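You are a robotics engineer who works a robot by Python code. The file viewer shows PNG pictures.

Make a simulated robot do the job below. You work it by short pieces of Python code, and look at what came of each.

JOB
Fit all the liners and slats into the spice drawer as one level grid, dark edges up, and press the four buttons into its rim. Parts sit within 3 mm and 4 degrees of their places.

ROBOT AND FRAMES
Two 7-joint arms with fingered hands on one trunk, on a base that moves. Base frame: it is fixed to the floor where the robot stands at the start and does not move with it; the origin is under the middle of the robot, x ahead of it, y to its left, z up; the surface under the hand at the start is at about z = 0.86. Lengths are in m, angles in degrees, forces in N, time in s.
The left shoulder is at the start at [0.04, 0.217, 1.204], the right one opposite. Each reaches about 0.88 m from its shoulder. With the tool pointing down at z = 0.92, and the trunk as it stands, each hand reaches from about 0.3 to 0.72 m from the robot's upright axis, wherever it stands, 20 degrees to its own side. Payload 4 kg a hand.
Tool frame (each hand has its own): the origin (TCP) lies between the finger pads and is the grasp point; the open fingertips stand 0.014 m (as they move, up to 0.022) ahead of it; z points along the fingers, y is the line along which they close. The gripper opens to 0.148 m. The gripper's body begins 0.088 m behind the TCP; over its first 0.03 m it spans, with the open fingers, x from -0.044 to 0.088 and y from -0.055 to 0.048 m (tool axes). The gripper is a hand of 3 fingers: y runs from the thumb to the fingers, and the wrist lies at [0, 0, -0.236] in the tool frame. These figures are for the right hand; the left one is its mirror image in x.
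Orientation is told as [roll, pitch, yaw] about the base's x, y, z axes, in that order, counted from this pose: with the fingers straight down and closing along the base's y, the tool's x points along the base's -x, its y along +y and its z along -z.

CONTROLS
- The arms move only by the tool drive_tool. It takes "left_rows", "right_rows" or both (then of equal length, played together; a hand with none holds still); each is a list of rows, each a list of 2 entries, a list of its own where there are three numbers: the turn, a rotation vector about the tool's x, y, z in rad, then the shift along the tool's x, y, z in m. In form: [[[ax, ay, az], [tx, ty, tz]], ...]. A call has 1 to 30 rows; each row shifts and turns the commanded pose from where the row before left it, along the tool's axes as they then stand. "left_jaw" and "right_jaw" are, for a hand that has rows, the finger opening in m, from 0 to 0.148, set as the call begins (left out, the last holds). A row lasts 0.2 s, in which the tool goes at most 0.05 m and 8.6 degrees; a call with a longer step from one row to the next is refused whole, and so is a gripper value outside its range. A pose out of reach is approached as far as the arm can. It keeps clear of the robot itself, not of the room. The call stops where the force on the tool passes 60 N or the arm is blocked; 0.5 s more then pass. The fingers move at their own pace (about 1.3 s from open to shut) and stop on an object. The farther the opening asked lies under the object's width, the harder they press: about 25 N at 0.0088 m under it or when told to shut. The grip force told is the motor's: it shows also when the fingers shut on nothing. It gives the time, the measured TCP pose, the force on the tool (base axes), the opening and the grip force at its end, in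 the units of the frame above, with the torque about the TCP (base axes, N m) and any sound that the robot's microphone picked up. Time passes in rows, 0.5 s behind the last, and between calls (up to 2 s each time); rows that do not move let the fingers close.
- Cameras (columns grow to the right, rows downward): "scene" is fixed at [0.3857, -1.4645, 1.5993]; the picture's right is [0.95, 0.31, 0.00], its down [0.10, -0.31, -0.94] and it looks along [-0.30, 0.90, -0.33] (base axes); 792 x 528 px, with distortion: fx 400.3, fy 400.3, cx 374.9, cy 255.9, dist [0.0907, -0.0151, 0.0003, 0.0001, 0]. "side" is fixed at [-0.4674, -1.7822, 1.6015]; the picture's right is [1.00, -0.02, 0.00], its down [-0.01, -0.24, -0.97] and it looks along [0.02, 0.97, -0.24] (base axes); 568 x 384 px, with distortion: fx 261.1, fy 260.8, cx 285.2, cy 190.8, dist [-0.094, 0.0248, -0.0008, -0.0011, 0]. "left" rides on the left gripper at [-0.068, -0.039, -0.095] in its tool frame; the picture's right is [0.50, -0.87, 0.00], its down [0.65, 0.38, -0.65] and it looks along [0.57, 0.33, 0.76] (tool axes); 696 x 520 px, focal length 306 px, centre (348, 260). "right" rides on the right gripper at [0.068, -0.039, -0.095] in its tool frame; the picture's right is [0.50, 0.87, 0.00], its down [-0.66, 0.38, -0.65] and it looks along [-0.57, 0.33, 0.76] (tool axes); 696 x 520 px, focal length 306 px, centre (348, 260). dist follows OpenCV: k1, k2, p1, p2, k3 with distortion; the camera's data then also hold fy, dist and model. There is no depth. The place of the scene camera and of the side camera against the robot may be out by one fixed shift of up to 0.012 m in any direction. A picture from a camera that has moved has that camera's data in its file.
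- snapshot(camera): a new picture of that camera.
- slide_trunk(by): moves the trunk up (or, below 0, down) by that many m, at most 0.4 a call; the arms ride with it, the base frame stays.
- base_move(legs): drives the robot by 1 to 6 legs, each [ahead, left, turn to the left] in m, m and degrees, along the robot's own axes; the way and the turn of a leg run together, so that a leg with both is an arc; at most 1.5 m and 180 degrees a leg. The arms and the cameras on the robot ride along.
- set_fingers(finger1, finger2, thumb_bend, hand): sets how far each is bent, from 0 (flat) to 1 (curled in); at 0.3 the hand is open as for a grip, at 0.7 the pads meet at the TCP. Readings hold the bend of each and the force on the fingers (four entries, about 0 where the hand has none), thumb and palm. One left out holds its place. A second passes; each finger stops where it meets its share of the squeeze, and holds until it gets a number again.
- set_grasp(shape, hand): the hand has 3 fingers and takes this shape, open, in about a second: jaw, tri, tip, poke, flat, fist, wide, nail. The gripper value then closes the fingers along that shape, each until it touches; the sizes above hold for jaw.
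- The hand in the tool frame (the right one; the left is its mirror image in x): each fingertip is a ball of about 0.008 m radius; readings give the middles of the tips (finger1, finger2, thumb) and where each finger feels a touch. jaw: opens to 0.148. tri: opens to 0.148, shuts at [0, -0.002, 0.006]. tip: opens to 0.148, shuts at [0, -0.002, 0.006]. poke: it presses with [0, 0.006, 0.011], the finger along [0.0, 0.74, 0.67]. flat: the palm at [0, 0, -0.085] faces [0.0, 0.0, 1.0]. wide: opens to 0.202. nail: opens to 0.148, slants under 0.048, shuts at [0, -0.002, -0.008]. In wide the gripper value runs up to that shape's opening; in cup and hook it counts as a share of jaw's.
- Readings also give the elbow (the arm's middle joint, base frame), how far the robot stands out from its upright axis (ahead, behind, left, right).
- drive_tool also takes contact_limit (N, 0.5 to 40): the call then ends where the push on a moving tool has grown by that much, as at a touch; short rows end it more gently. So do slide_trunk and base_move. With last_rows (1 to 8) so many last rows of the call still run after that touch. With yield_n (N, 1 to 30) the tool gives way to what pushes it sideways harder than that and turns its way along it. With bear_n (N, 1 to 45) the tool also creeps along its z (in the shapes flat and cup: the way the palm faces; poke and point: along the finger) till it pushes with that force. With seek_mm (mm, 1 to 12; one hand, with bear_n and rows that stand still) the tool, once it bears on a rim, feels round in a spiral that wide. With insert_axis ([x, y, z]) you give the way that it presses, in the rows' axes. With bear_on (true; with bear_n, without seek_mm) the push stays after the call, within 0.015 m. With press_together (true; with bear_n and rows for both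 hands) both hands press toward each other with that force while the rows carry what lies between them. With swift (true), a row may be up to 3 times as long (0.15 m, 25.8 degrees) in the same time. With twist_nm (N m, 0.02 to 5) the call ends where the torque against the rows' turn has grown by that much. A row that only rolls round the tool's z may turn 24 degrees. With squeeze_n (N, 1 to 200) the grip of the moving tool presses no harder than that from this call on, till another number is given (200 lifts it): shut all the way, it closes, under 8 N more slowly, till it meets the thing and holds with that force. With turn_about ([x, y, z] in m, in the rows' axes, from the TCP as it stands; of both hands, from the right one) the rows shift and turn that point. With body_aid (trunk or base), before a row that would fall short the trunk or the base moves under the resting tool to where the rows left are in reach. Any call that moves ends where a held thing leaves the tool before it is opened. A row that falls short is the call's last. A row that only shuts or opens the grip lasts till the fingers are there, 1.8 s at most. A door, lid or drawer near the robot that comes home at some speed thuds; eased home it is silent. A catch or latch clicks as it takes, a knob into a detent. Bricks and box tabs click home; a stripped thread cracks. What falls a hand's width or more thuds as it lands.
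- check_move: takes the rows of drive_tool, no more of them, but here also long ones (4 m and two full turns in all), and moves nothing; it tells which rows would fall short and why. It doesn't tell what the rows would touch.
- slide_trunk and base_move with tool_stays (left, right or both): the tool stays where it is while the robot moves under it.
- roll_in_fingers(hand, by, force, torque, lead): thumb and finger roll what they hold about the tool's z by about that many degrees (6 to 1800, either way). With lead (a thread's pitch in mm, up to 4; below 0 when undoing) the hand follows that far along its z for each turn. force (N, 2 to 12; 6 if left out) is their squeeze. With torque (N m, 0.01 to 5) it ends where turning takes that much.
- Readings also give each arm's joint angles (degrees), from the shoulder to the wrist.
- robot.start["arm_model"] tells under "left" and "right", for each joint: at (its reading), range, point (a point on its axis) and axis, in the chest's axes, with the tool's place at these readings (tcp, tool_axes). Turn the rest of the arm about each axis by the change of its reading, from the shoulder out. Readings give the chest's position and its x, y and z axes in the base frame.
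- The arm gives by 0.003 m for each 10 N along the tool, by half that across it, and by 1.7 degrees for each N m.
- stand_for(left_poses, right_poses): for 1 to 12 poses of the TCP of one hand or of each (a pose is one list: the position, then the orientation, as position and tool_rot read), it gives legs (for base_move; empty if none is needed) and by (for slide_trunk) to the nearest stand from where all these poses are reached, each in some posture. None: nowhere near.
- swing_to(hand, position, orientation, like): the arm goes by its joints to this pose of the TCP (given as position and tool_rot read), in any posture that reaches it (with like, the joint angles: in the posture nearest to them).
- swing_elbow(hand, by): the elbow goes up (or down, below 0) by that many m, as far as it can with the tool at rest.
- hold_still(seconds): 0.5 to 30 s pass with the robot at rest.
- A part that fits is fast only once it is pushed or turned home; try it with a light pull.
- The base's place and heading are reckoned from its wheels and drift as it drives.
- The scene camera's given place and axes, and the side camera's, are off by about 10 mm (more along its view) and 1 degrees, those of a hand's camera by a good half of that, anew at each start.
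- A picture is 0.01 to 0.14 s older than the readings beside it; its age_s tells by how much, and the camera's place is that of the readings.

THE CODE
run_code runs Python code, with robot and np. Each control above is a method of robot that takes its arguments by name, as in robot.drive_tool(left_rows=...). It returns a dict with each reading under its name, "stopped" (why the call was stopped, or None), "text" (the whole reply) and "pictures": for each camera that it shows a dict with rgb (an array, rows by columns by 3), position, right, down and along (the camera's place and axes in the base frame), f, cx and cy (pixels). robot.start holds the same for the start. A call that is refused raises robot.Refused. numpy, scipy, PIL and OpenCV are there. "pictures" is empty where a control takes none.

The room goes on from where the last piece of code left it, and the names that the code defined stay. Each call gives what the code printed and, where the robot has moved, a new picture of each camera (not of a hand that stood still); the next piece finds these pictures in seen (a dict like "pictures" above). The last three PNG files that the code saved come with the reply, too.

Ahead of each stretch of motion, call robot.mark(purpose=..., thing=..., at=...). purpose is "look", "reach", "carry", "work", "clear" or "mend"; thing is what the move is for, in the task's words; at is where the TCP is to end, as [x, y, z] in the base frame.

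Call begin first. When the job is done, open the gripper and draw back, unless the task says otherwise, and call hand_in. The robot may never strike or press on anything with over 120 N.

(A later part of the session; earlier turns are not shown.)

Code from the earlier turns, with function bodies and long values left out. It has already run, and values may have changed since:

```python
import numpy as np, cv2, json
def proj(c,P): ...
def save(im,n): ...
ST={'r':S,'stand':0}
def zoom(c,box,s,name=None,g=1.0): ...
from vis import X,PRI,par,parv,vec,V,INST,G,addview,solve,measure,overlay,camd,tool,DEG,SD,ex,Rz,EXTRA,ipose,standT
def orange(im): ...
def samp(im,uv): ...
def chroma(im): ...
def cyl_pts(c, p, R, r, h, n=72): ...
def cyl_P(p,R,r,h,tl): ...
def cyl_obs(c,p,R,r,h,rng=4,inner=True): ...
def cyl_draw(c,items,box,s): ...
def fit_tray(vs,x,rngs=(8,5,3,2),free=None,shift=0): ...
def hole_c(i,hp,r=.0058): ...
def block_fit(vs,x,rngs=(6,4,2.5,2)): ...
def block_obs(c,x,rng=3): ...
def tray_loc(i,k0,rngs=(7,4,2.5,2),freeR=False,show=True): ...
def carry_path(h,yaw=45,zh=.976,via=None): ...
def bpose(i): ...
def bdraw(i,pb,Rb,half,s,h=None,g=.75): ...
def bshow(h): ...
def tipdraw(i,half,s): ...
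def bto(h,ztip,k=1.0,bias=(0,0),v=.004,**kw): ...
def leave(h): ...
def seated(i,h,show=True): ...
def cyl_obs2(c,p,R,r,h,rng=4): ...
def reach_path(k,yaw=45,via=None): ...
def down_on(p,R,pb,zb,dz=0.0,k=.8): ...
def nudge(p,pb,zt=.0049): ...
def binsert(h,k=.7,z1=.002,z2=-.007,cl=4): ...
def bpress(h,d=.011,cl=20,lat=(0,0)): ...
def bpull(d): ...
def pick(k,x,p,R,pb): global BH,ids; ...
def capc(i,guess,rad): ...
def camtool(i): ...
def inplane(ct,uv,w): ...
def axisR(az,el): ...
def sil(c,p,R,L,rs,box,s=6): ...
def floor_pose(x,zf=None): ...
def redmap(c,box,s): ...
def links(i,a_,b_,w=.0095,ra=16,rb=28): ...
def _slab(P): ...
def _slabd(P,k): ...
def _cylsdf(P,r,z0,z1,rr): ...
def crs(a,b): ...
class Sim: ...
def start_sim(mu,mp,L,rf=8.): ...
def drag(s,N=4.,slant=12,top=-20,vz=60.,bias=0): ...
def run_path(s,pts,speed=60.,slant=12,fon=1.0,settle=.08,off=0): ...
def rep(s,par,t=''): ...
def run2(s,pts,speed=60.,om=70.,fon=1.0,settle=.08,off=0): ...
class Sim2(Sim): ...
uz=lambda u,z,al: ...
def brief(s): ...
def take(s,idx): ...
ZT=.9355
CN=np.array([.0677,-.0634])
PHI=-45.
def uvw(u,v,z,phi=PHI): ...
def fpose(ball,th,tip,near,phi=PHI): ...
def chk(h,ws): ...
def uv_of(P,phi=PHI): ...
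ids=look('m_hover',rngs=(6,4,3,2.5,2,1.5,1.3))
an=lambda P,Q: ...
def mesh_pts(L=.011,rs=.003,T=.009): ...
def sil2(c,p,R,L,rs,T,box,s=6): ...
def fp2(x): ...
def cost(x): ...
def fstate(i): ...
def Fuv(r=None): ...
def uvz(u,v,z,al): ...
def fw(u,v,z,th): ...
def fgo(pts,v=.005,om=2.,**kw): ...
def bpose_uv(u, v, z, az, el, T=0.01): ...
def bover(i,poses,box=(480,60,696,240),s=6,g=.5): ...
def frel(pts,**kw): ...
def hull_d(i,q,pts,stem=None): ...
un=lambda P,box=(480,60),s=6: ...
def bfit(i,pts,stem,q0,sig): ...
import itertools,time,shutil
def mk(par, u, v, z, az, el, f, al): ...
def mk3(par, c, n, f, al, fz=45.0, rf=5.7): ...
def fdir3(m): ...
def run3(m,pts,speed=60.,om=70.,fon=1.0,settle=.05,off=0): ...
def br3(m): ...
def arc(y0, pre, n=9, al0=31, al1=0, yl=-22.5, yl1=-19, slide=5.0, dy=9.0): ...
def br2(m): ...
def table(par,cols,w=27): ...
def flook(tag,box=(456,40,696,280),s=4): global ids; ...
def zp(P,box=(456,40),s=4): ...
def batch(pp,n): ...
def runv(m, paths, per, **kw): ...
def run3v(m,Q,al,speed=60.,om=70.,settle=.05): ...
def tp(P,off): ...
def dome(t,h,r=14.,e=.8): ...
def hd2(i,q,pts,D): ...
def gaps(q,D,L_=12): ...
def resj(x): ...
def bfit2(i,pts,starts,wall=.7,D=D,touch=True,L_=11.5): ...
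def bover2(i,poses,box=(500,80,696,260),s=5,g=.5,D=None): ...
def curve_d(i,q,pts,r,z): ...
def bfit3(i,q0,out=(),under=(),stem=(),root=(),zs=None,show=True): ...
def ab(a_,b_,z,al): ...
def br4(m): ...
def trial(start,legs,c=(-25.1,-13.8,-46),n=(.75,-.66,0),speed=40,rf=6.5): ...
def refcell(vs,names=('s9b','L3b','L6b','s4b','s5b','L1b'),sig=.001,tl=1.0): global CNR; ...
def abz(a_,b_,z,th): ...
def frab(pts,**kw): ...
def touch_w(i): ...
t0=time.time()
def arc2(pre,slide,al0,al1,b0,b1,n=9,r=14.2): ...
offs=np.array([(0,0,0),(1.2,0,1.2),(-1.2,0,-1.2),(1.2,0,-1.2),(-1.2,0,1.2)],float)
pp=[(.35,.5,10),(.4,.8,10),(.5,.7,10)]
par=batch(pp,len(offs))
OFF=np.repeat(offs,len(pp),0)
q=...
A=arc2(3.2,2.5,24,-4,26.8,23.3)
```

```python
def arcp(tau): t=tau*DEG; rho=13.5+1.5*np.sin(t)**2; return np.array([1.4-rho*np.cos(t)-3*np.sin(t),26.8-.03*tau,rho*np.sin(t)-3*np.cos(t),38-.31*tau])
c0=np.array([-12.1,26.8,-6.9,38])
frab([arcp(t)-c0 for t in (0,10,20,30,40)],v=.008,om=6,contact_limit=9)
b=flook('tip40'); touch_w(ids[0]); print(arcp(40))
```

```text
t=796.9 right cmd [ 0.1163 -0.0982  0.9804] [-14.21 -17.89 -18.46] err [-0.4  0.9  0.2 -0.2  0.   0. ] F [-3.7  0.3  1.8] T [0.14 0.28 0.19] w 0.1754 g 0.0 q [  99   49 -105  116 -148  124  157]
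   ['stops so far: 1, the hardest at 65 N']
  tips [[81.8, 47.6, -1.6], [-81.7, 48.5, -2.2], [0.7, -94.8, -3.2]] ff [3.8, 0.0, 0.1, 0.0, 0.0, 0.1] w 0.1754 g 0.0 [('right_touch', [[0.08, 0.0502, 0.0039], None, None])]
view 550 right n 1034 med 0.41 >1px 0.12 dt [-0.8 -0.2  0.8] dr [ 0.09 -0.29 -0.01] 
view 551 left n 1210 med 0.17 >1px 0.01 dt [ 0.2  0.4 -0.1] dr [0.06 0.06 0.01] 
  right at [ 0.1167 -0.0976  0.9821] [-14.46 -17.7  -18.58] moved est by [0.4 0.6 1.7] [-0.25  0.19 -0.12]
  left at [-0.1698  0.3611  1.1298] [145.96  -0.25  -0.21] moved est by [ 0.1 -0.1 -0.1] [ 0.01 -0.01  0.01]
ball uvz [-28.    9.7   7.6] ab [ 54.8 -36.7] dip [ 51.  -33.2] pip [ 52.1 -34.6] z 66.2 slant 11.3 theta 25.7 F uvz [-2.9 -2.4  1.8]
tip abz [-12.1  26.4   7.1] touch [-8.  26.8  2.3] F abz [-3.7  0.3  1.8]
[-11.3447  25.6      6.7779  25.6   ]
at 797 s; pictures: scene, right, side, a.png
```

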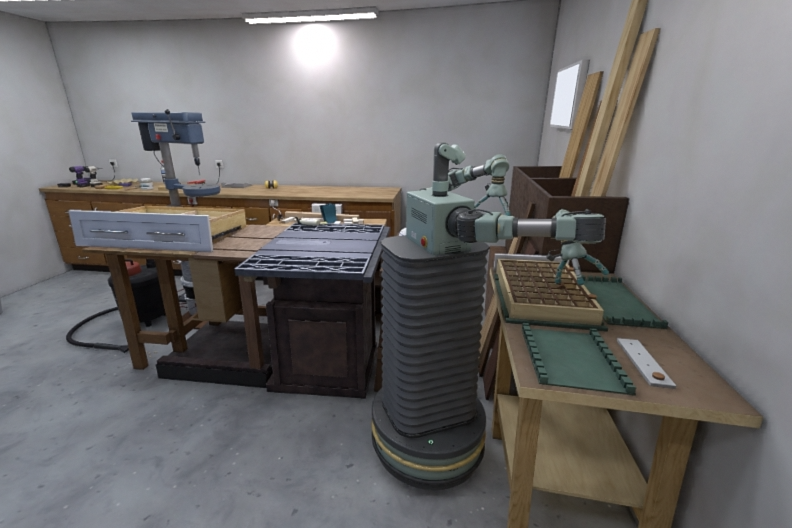

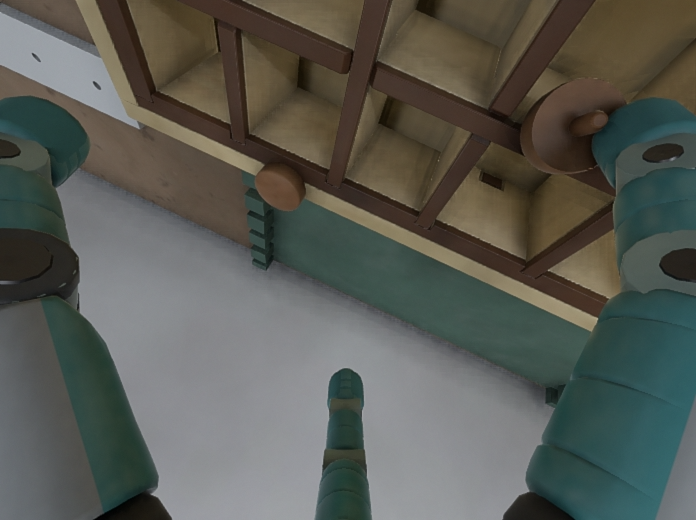

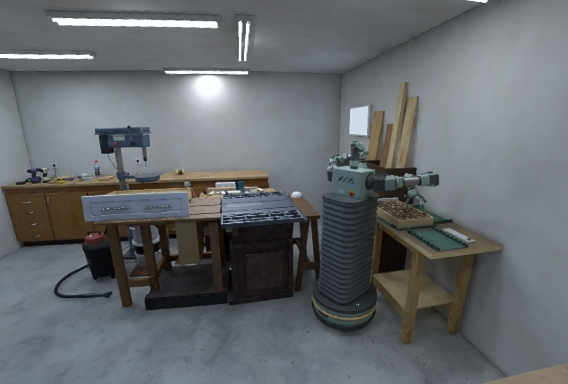

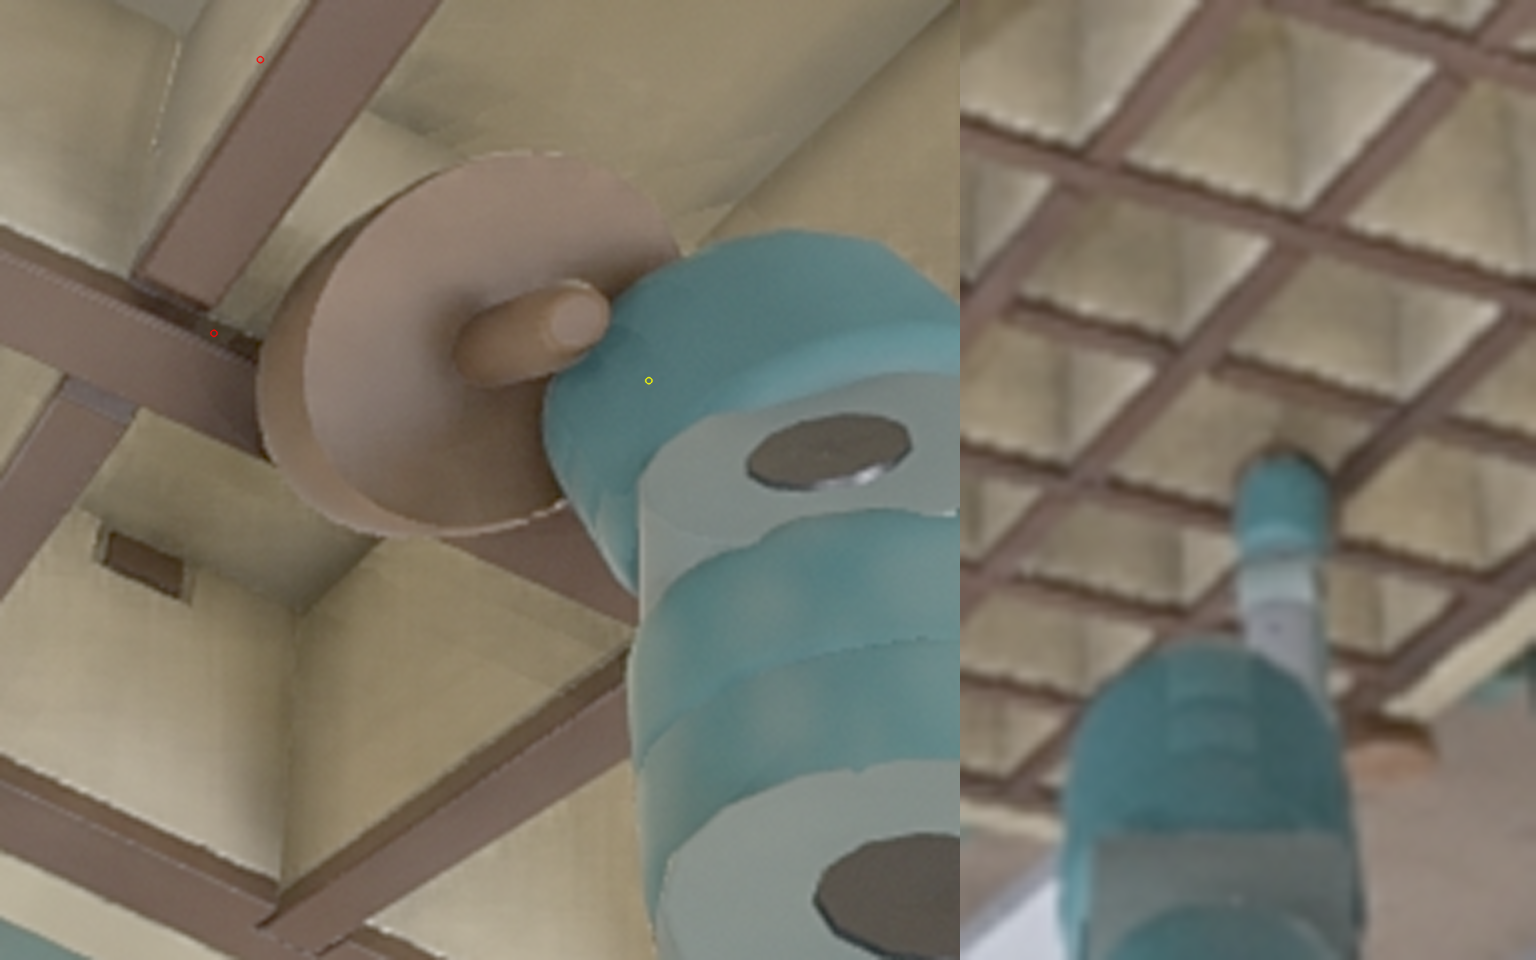

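```python
DB_=dome(10.,2.3)
q=bfit3(ids[0],(-15,7,6,-135,-45),zp([(258,400),(275,465),(330,518),(400,536),(480,530),(550,510),(275,325),(330,245),(400,192),(470,158),(540,152),(620,178),(672,230)]),zp([(305,370),(315,440),(365,505),(440,525),(335,275),(385,205),(500,152),(640,195)]),zp([(490,313),(550,286),(585,282),(610,312),(590,350),(530,376)]),zp([(456,350),(465,378),(490,386)]))
save(bover2(ids[0],[q],box=(480,50,696,220),s=6),'a.png')
def rel_touch(i,q):
    r=ST['r']; p,R=tool(i); Rb=axisR((PHI+180+q[3])*DEG,q[4]*DEG); c=uvw(*q[:3]); n=Rb[:,2]; y=np.array([0,1.,0]); y=y-n*(y@n); y/=np.linalg.norm(y); t=np.cross(n,y)
    for nm,P in (('tip',p+R@np.array(r['right_fingertips'][0])),('touch',p+R@np.array(r['right_touch'][0])),('edge',np.r_[CN[0]+.0014,c[1],ZT])): d=(P-c)*1e3; print(nm,'lateral %.1f along %.1f off underside %.1f'%(d@y,d@t,-d@n))
rel_touch(ids[0],q)
```

```text
cost 16.2 q [ -19.2    5.8    4.1 -134.3  -47.7] ab rel [-9.5 17.7] n [ 0.67  0.01 -0.74] gaps [-7.1  3.7 47.8 15.4 14.6] 
  res [ 0.   0.2 -0.1  0.1  0.2  0.2  0.3  1.1  0.7 -0.5 -0.7 -0.2  0.3 -0.2  0.2 -0.6 -1.3  0.6  0.7 -1.  -0.8  1.2  0.8 -0.1 -1.3  0.1 -0.7 -0.4 -0.  -0.5 -0.4]
tip lateral 8.7 along 0.1 off underside 3.9
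touch lateral 9.1 along -0.1 off underside -2.4
edge lateral -0.1 along 5.3 off underside -10.4
at 797 s; pictures: a.png
```

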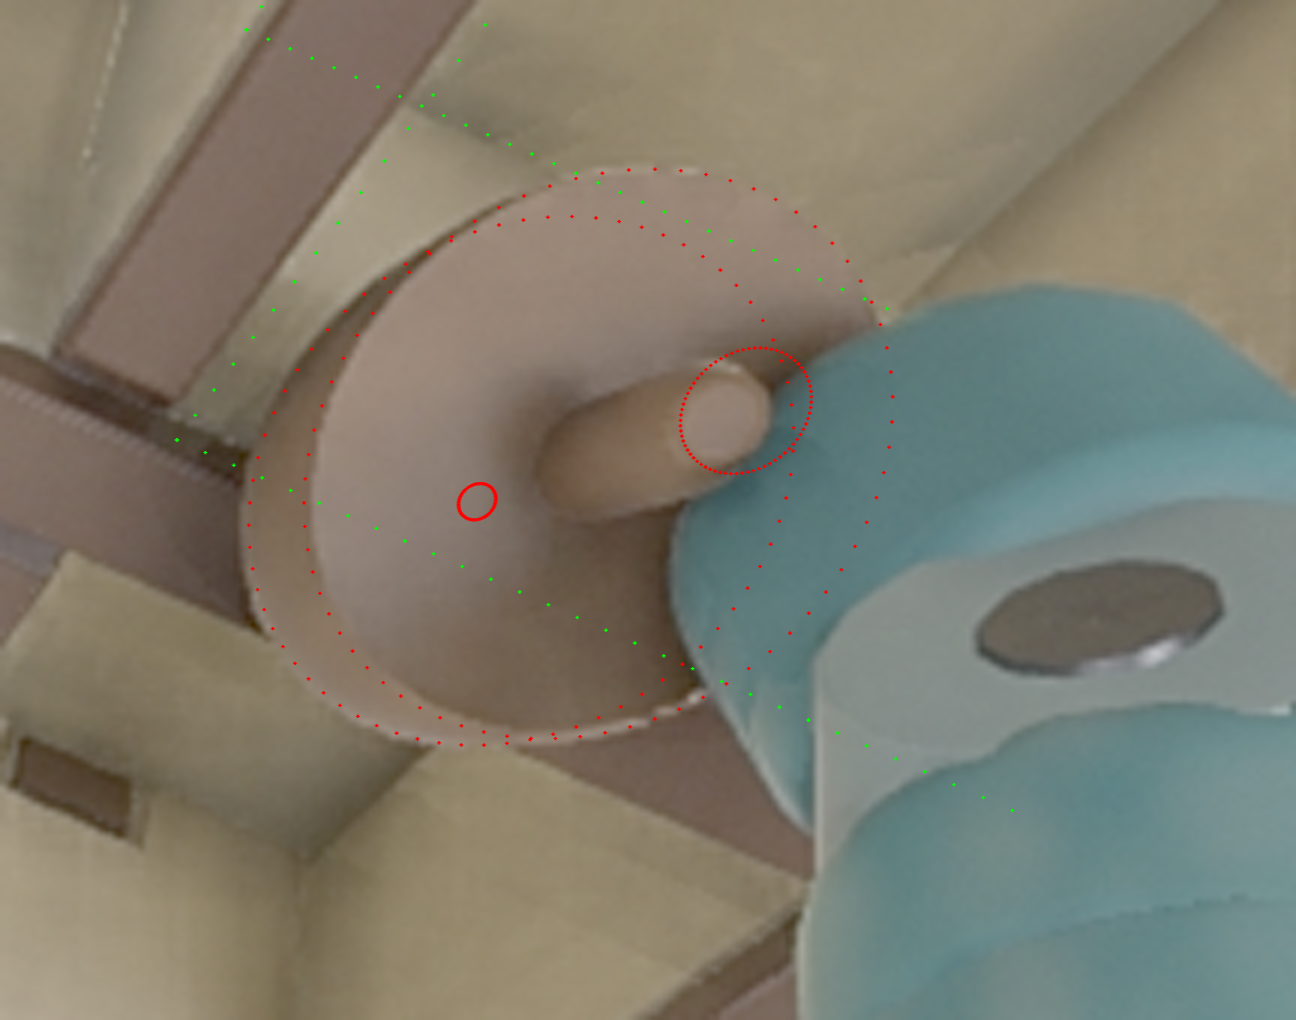

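```python
def arcq(g): return np.array([1.4-14.3*np.cos(g*DEG),25.6-.06*(g-28),14.3*np.sin(g*DEG),25.6-.33*(g-28)])
frab([arcq(g)-arcp(40) for g in (38,48,58,68)],v=.008,om=6,contact_limit=9)
b=flook('tip90'); touch_w(ids[0]); print(arcq(68))
```

```text
t=798.9 right cmd [ 0.1288 -0.1046  0.9677] [-14.46  -8.36  -9.25] err [ 3.   0.  -1.1 -0.1  0.7  0.1] F [-0.9  0.3  3.8] T [0.26 0.24 0.04] w 0.1743 g 0.0 q [  93   56  -96  110 -137  113  150]
   ['stops so far: 1, the hardest at 65 N']
  tips [[81.2, 48.4, -0.9], [-81.7, 48.5, -2.2], [0.7, -94.8, -3.2]] ff [4.2, 0.0, 0.1, 0.0, 0.0, 0.0] w 0.1743 g 0.0 [('right_touch', [[0.0805, 0.0474, 0.0033], None, None])]
view 552 right n 914 med 0.40 >1px 0.08 dt [-1.   1.8  0.7] dr [-0.01 -0.19  0.07] 
view 553 left n 1205 med 0.16 >1px 0.02 dt [-0.1 -0.3 -0.3] dr [ 0.06  0.04 -0.07] 
  right at [ 0.1318 -0.1041  0.9676] [-14.53  -7.76  -9.32] moved est by [ 3.   0.5 -0.2] [-0.07  0.61 -0.07]
  left at [-0.1696  0.3605  1.13  ] [145.95  -0.21  -0.21] moved est by [ 0.2 -0.6  0.2] [-0.01  0.04  0.  ]
ball uvz [-19.5  15.9  14.5] ab [ 65.2 -38.4] dip [ 65.6 -39.4] pip [ 72.  -46.5] z 72.2 slant -2.3 theta 12.1 F uvz [-0.8 -0.4  3.8]
tip abz [-0.9 25.3 13.2] touch [ 0.2 23.6  9.3] F abz [-0.9  0.3  3.8]
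[-3.9569 23.2    13.2587 12.4   ]
at 799 s; pictures: scene, right, side, a.png
```

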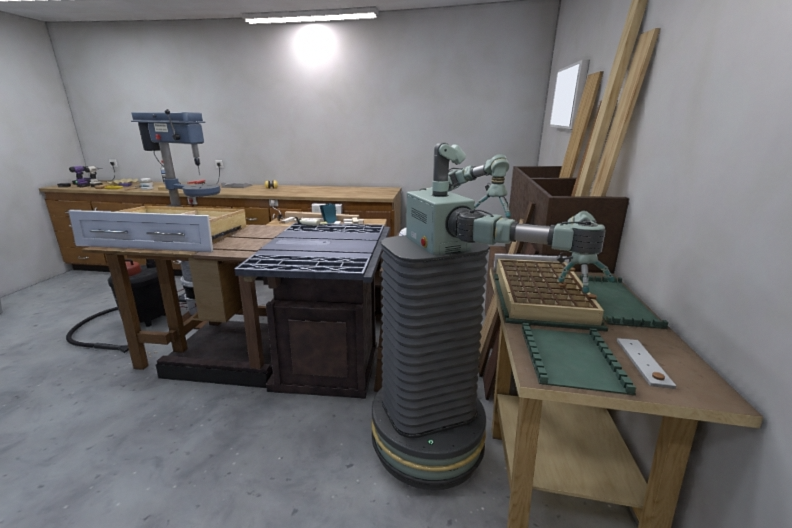

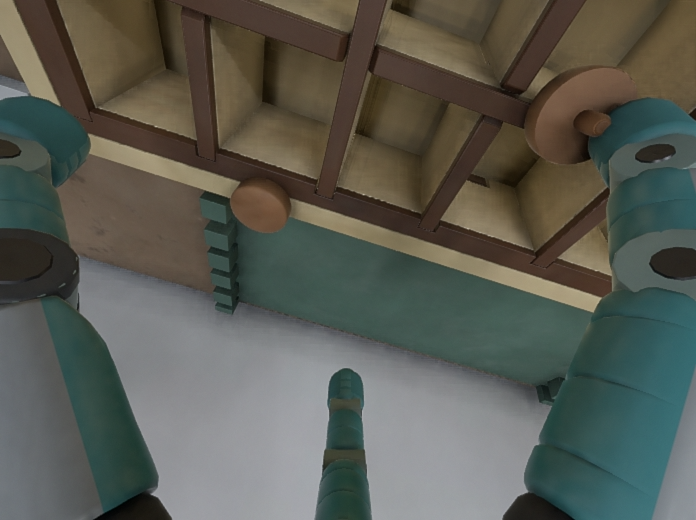

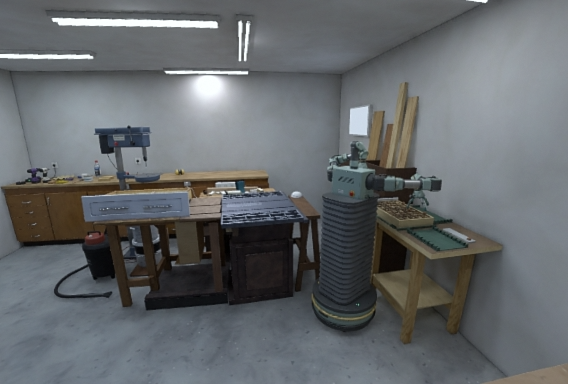

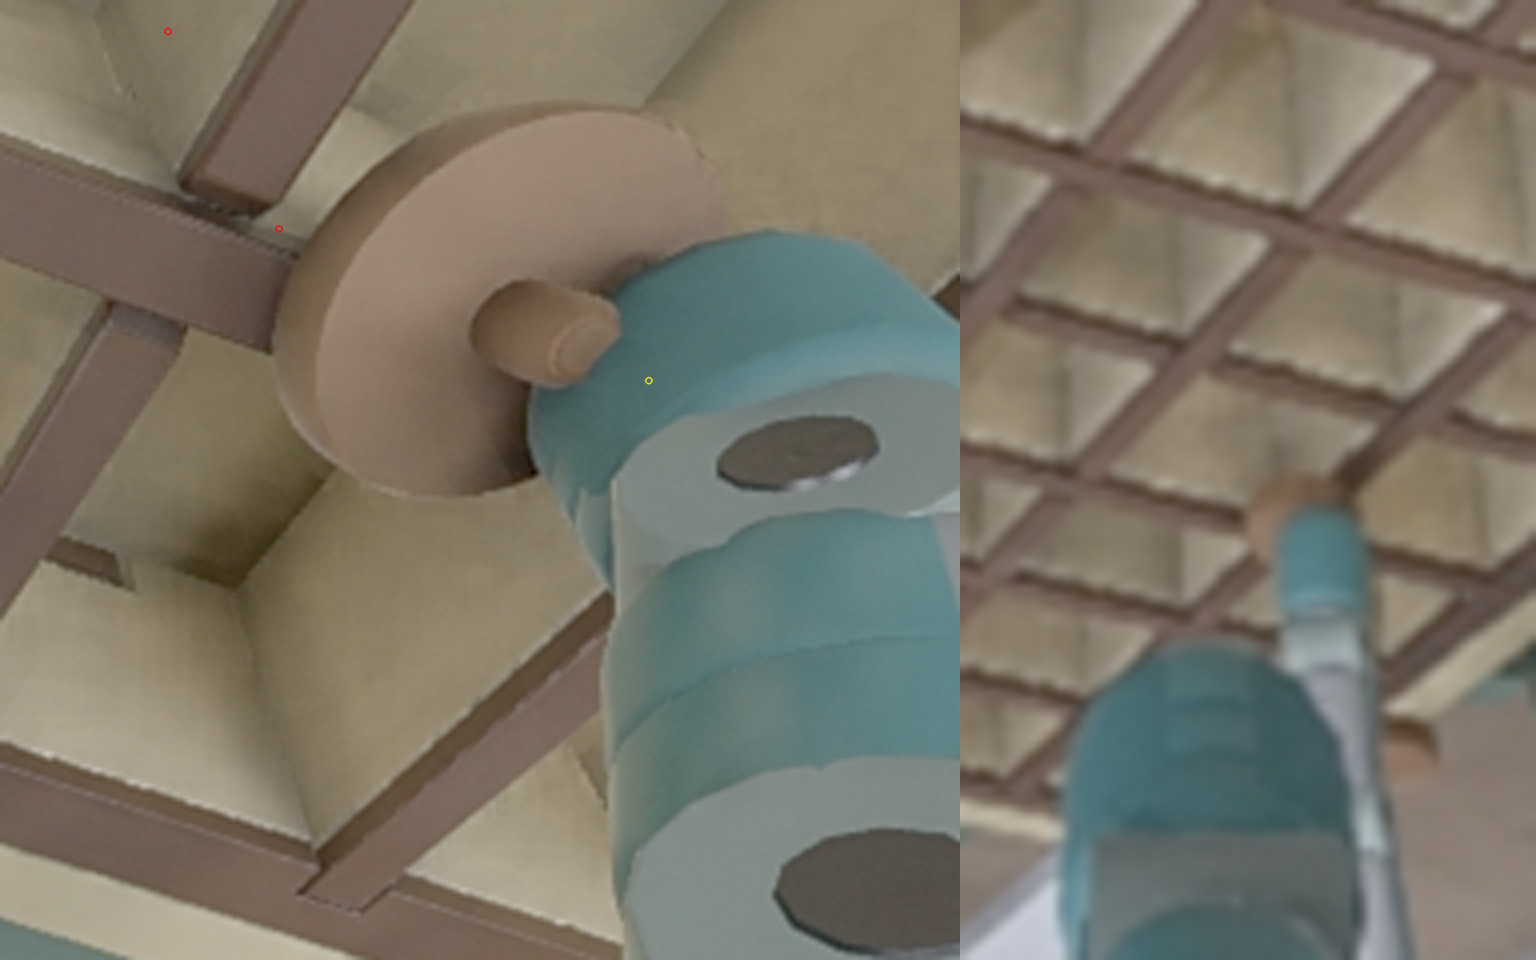

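```python
q=bfit3(ids[0],(-13,10,10,-135,-88),zp([(275,345),(285,405),(320,455),(380,491),(450,497),(520,482),(295,265),(350,190),(420,132),(500,105),(580,101),(660,116),(710,165),(723,215)]),zp([(318,380),(325,320),(370,230),(440,160),(520,120),(610,111),(335,455)]),zp([(545,281),(590,293),(620,320),(600,362),(560,387),(510,373)]),zp([(470,330),(485,298),(515,281),(482,358)]))
rel_touch(ids[0],q)
print('L3b',(vec('L3b.t',3)*1e3).round(1),'s9b',(vec('s9b.t',3)*1e3).round(1))
```

```text
cost 24.5 q [ -13.    10.3    9.1 -130.9  -75.3] ab rel [-1.9 16.4] n [ 0.25  0.02 -0.97] gaps [-14.    2.4  56.    2.   13.2] 
  res [ 0.   0.7  0.3 -1.2 -1.1  0.5  0.8  0.6  1.  -0.   0.1 -0.7 -0.8 -0.3  0.4  0.7  0.5  0.1 -0.5 -0.2  0.6 -1.6 -0.3 -0.1 -0.3  0.5 -2.5 -2.1 -0.6 -0.6 -0.1
 -1.1]
tip lateral 8.9 along 2.0 off underside 3.5
touch lateral 7.2 along 2.1 off underside -0.5
edge lateral -0.2 along 0.9 off underside -9.7
L3b [ 72.3  -0.5 935.9] s9b [  1.1 -68.1 935.4]
at 799 s; pictures: none, as the robot has not moved
```

```python
frab([(3.2,-1.5,.3,0),(4.6,-6,.5,0),(5,-19,.5,0)],v=.009,om=6,contact_limit=9)
b=flook('cross'); touch_w(ids[0])
```

```text
t=800.7 right cmd [ 0.1368 -0.1231  0.9681] [-14.53  -7.76  -9.32] err [-0.3  4.6 -0.6 -0.7  0.3  0.7] F [0.2 5.7 5.9] T [ 0.57  0.38 -0.39] w 0.1796 g 0.1 q [  93   59  -96  110 -137  113  149]
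   ['stops so far: 1, the hardest at 65 N']
  tips [[87.3, 51.3, -5.5], [-81.7, 48.5, -2.2], [0.7, -94.8, -3.2]] ff [9.7, 0.0, 0.1, 0.0, 0.0, 0.1] w 0.1796 g 0.1 [('right_touch', [[0.0874, 0.0501, -0.0012], None, None])]
view 554 right n 894 med 0.43 >1px 0.08 dt [-1.  -1.1 -0.9] dr [ 0.06 -0.21  0.04] 
view 555 left n 1205 med 0.15 >1px 0.02 dt [ 0.1 -0.3 -0.4] dr [ 0.   -0.    0.04] 
  right at [ 0.1355 -0.1193  0.9691] [-15.17  -7.41  -8.92] moved est by [-0.9 -0.9  1.6] [ 0.03  0.08 -0.27]
  left at [-0.1699  0.3618  1.1298] [145.95  -0.26  -0.21] moved est by [-0.3  1.3 -0.2] [ 0.   -0.05 -0.  ]
ball uvz [-6.2  8.8 16.9] ab [ 69.5 -52.8] dip [ 70.1 -54. ] pip [ 76.6 -61.4] z 74.5 slant -2.8 theta 11.6 F uvz [-3.9  4.2  5.9]
tip abz [-2.3 15.8 18.7] touch [-2.  14.1 14.6] F abz [0.2 5.7 5.9]
at 801 s; pictures: scene, right, side, a.png
```

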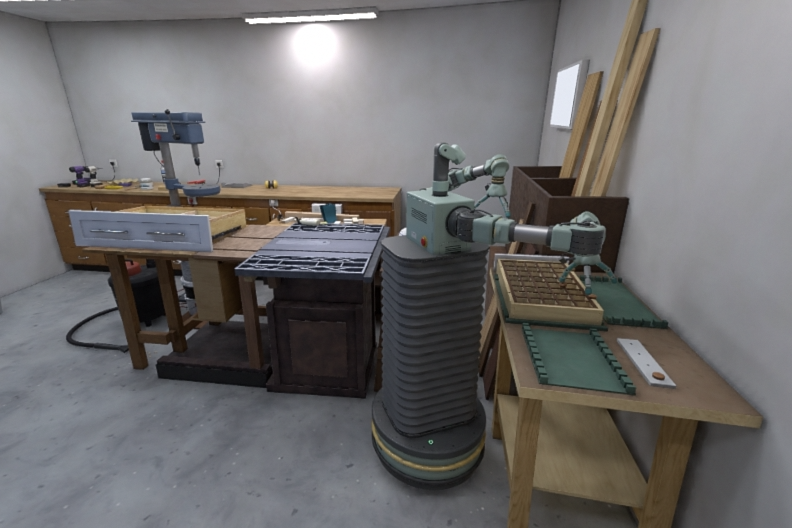

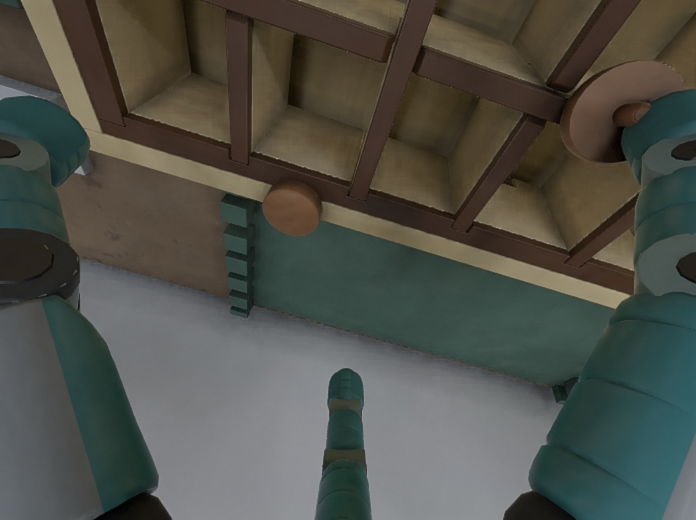

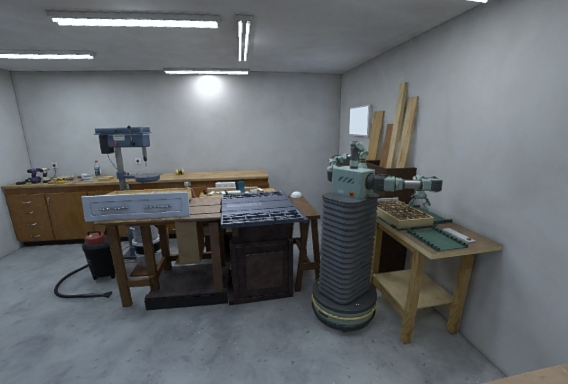

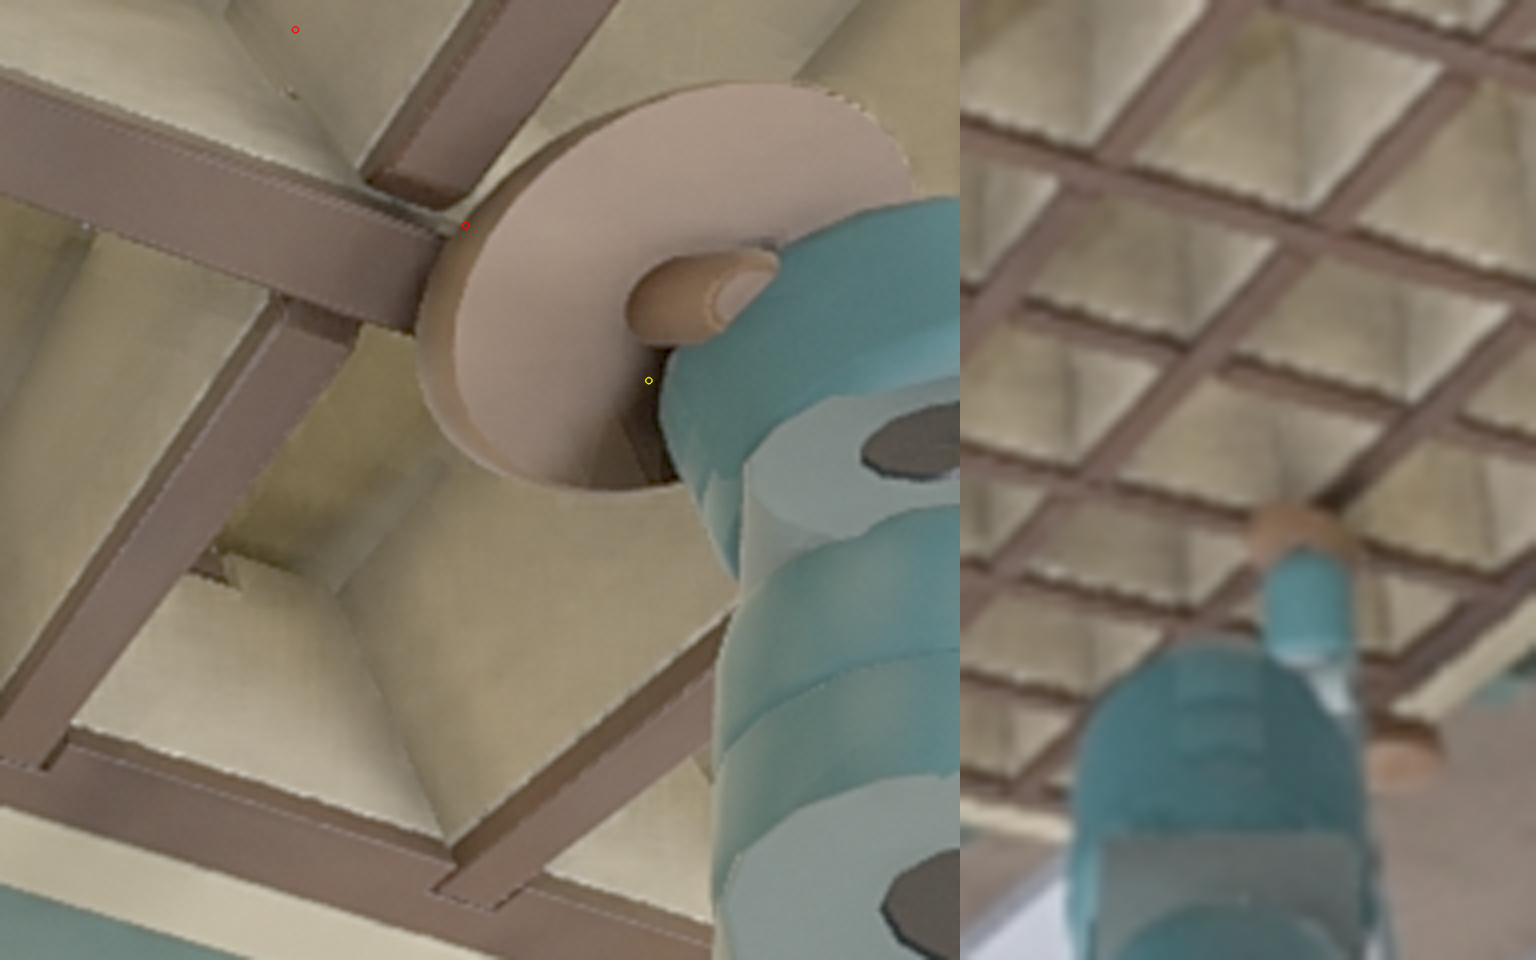

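```python
q=bfit3(ids[0],(-10,7,10,-90,-70),zp([(417,340),(430,410),(475,465),(540,488),(610,492),(670,483),(435,260),(490,195),(560,140),(640,103),(740,83),(820,88),(885,128),(911,185)]),zp([(455,340),(470,280),(520,195),(600,130),(465,410),(500,465)]),zp([(680,257),(740,250),(775,258),(690,343),(725,328)]),zp([(626,312),(640,280),(640,340)]))
rel_touch(ids[0],q)
u=proj(camd(ids[1]),uvw(*q[:3])).astype(int)
save(np.hstack([bover2(ids[0],[q],box=(516,30,696,190),s=5),zoom(camd(ids[1]),(u[0]-25,u[1]-25,u[0]+25,u[1]+25),16,g=.7)]),'a.png')
```

```text
cost 22.8 q [ -9.3   5.9  12.4 -99.9 -64.2] ab rel [-2.4 10.7] n [ 0.36  0.25 -0.9 ] gaps [-14.   -2.6  57.7   3.9   4.8] 
  res [ 0.   0.4  0.4 -0.6 -0.6  1.   1.7 -0.8  0.7  0.1 -0.3  0.4 -0.9 -1.1  0.3  0.3  0.8  0.2  0.4 -0.4 -2.1 -0.5  0.2 -0.5 -0.8  2.4 -0.6 -0.4 -1.1]
tip lateral 6.4 along 2.4 off underside 4.4
touch lateral 3.8 along 1.2 off underside 1.0
edge lateral -3.2 along -1.0 off underside -12.5
at 801 s; pictures: a.png
```

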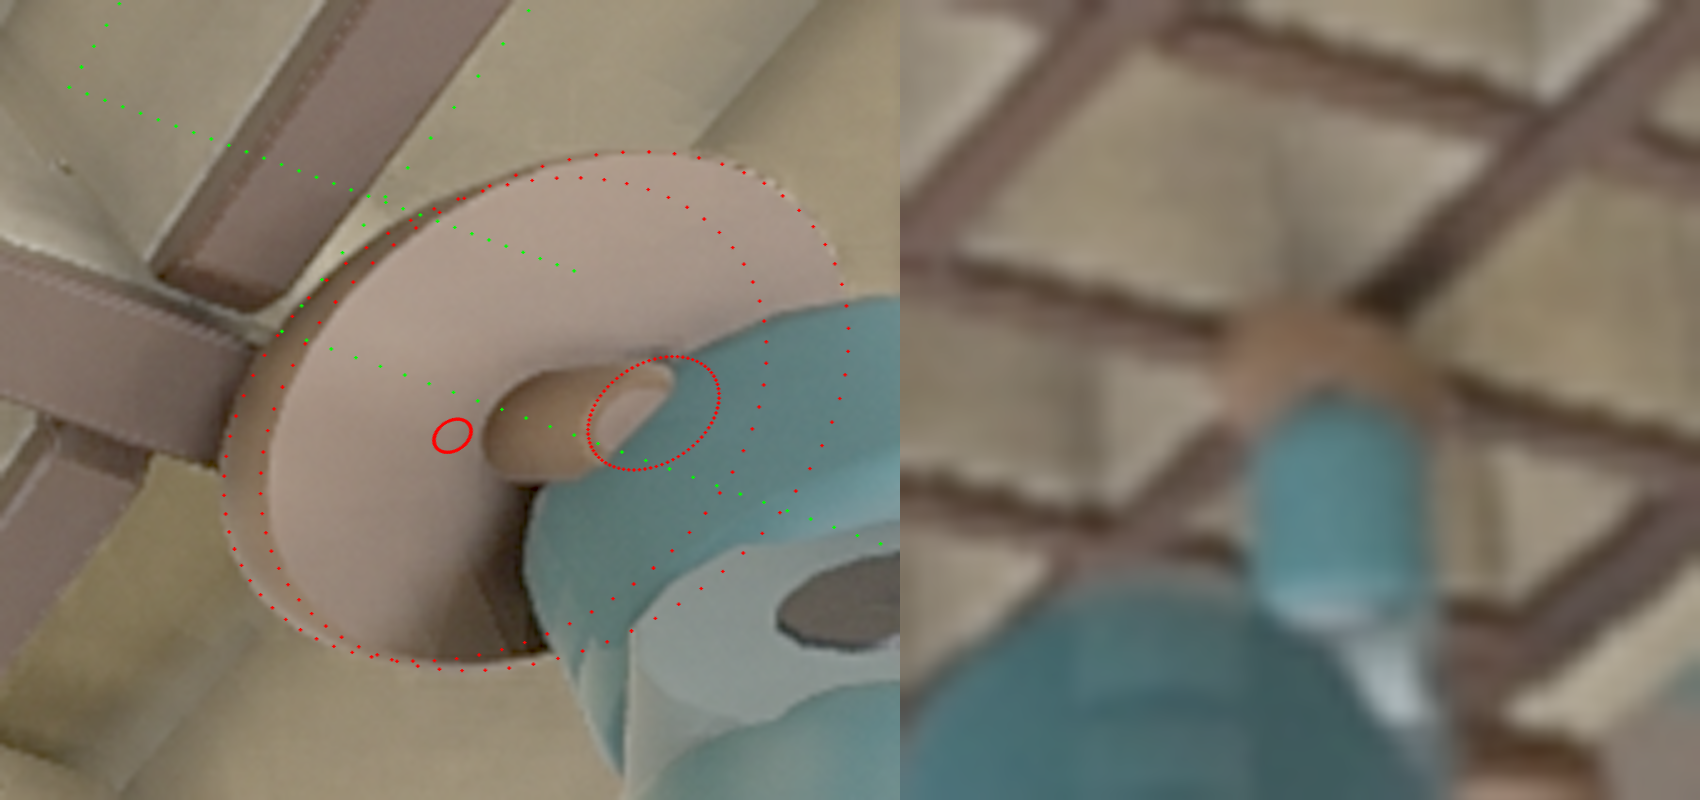

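```python
frab([(.5,8,-.6,0),(2,14.5,-1.2,0)],v=.008,om=6,contact_limit=9)
b=flook('level'); touch_w(ids[0])
```

```text
t=802.4 right cmd [ 0.1375 -0.1048  0.9679] [-15.17  -7.41  -8.92] err [ 1.4 -2.2 -0.1  0.1  0.2  0.5] F [1.8 2.8 9.4] T [ 0.64  0.59 -0.16] w 0.175 g 0.0 q [  92   56  -95  108 -136  113  149]
   ['stops so far: 1, the hardest at 65 N']
  tips [[78.4, 42.7, 0.1], [-81.7, 48.5, -2.2], [0.7, -94.8, -3.2]] ff [16.1, 0.1, 0.0, 0.0, 0.0, 0.0] w 0.175 g 0.0 [('right_touch', [[0.0823, 0.0439, 0.0041], None, None])]
view 556 right n 854 med 0.36 >1px 0.08 dt [0.  0.9 0.6] dr [-0.07 -0.12 -0.04] 
view 557 left n 1207 med 0.17 >1px 0.02 dt [ 1.2 -0.5  0.2] dr [ 0.1   0.01 -0.03] 
  right at [ 0.139  -0.1068  0.9681] [-15.03  -7.12  -8.44] moved est by [ 1.5 -2.   0.2] [0.14 0.29 0.48]
  left at [-0.1697  0.3611  1.13  ] [145.96  -0.23  -0.22] moved est by [ 0.1 -0.7  0.3] [ 0.02  0.03 -0.01]
ball uvz [-12.8  19.9  16.8] ab [ 72.8 -40.3] dip [ 73.5 -41.7] pip [ 80.3 -49.2] z 74.3 slant -3.4 theta 11.0 F uvz [-0.7  3.2  9.4]
tip abz [ 8.  17.1 15.4] touch [ 5.2 18.7 10.7] F abz [1.8 2.8 9.4]
at 802 s; pictures: scene, right, side, a.png
```

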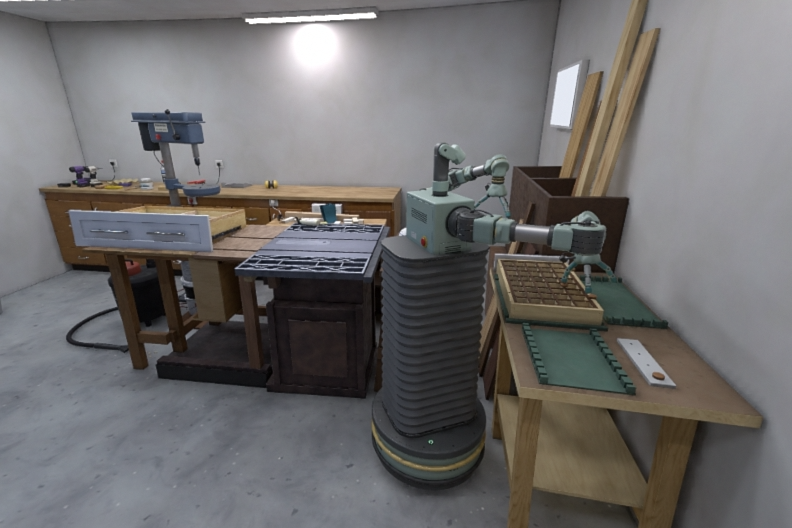

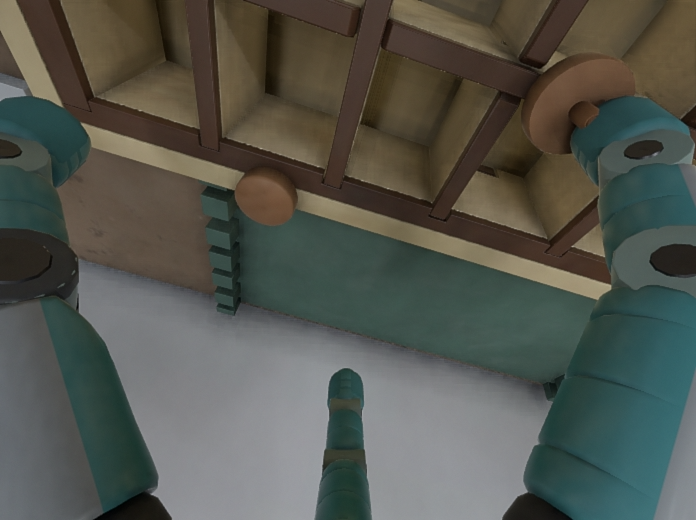

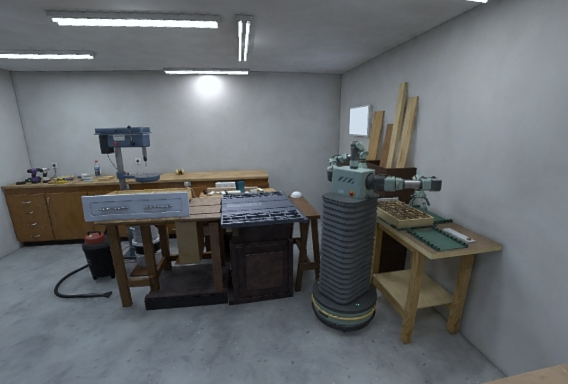

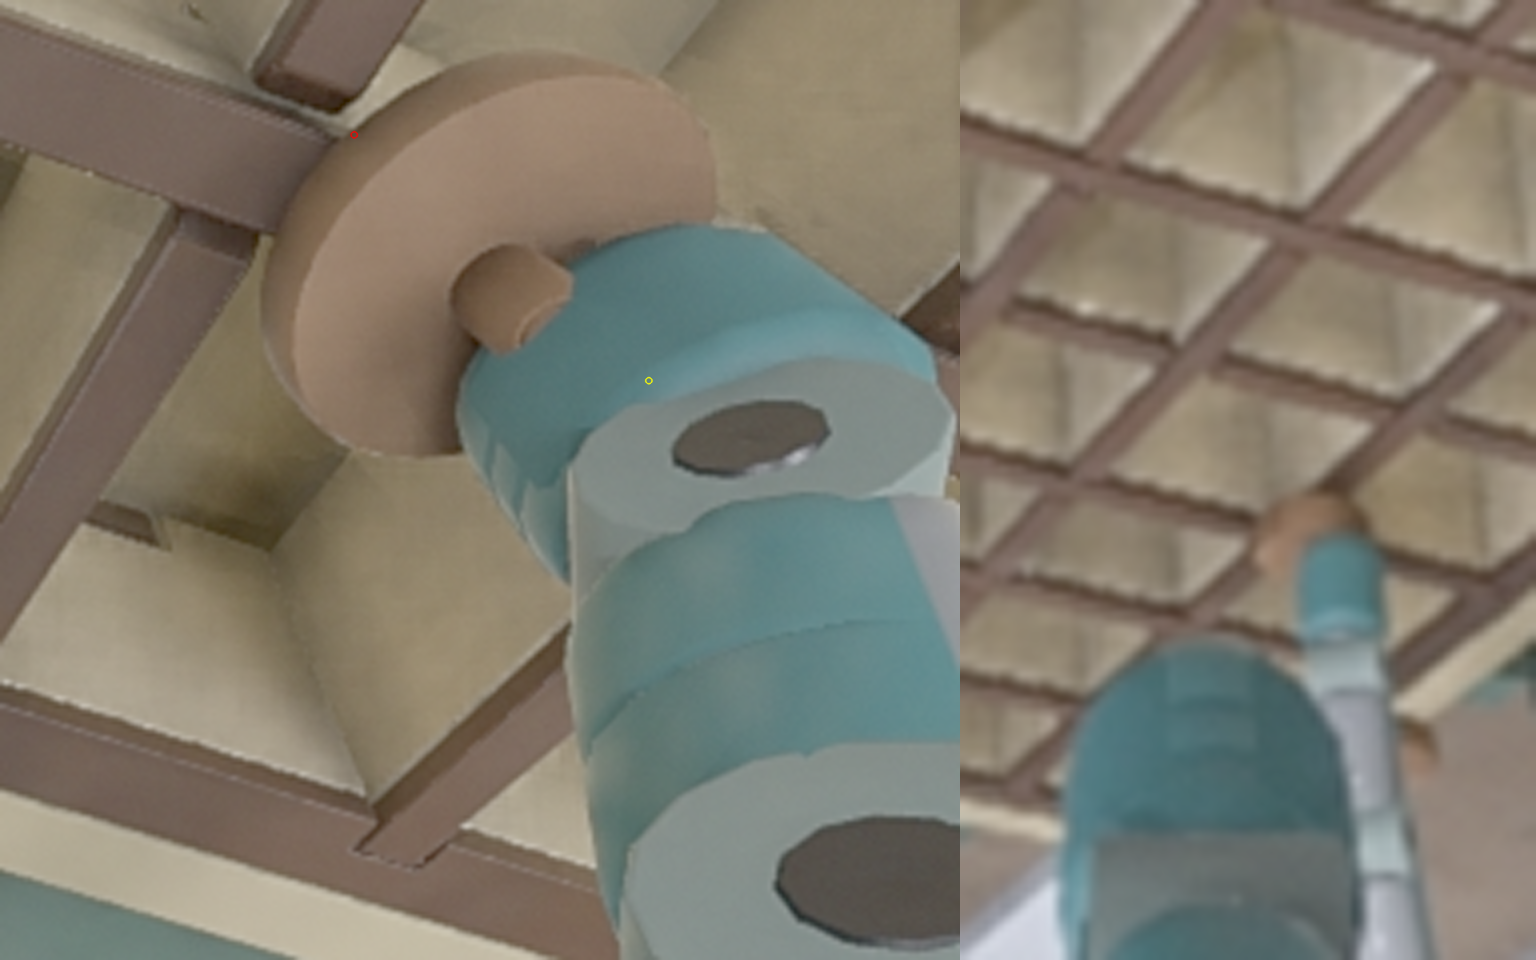

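```python
q=bfit3(ids[0],(-5,10,10,-135,-88),zp([(262,300),(275,365),(310,422),(370,453),(430,456),(280,215),(340,143),(420,85),(500,54),(580,54),(655,76),(705,125),(717,190)]),zp([(295,340),(305,270),(350,195),(420,128),(500,88),(590,75),(305,400)]),zp([(530,248),(565,270),(480,340),(505,353)]),zp([(450,295),(465,265),(500,245),(458,322)]))
rel_touch(ids[0],q)
r=robot.snapshot(camera='right'); print(r['text'])
```

```text
cost 17.6 q [  -5.7   11.5    9.9 -111.5  -83.9] ab rel [ 4.1 12.2] n [ 0.1   0.04 -0.99] gaps [-19.   -1.8  57.5  -6.    8.7] 
  res [ 0.   0.4 -0.  -1.6 -0.2  0.8 -0.8  0.8  1.1  0.4 -0.4 -1.3 -0.5  0.6  1.1  0.1  0.1 -0.3  0.1  0.9 -0.1 -0.6 -0.8 -1.1 -0.  -0.3 -0.4 -0.3 -1.2]
tip lateral 5.1 along 4.4 off underside 4.9
touch lateral 6.6 along 1.1 off underside 0.4
edge lateral -0.4 along -3.7 off underside -9.6
taken
at 802 s; pictures: none, as the robot has not moved
```

```python
frab([(2.5,-7,1.2,0),(2.8,-18,1.4,0)],v=.007,om=6,contact_limit=5)
b=flook('cross2'); touch_w(ids[0])
```

```text
t=804.4 right cmd [ 0.1418 -0.1248  0.9695] [-15.03  -7.12  -8.44] err [ 1.3  1.5  1.9 -1.5  0.3  0.1] F [3.7 1.9 5.3] T [ 0.42  0.27 -0.35] w 0.175 g 0.0 q [  93   59  -95  108 -136  112  148]
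  STOP: stopped in row 6 (right hand): the force on the tool changed by as much as was asked; the commanded pose now lies on the row's line, as far along as the tool got
   ['stops so far: 1, the hardest at 65 N', "stopped in row 6 (right hand): the force on the tool changed by as much as was asked; the commanded pose now lies on the row's line, as far along as the tool got"]
  tips [[78.3, 45.0, -0.1], [-81.7, 48.5, -2.2], [0.7, -94.8, -3.2]] ff [8.3, 0.1, 0.1, 0.1, 0.0, 0.0] w 0.175 g 0.0 [('right_touch', [[0.0822, 0.0439, 0.0032], None, None])]
view 558 right n 891 med 0.35 >1px 0.06 dt [-0.9  1.   0.3] dr [-0.09 -0.11 -0.09] 
view 559 left n 1219 med 0.16 >1px 0.02 dt [1.  0.2 0.5] dr [ 0.06 -0.05 -0.02] 
  right at [ 0.1436 -0.1229  0.9714] [-16.54  -6.88  -8.52] moved est by [0.5 0.3 0.1] [-0.03 -0.07 -0.21]
  left at [-0.1692  0.3607  1.1301] [145.96  -0.2   -0.18] moved est by [ 0.6 -0.3  0.1] [-0.    0.03  0.04]
ball uvz [ 1.9 14.3 20.4] ab [ 79.1 -54.6] dip [ 79.8 -56.2] pip [ 86.2 -64.1] z 77.9 slant -3.5 theta 11.0 F uvz [1.3 4.  5.3]
tip abz [14.9  4.9 19. ] touch [11.4  4.5 15.2] F abz [3.7 1.9 5.3]
at 804 s; pictures: scene, right, side, a.png
```

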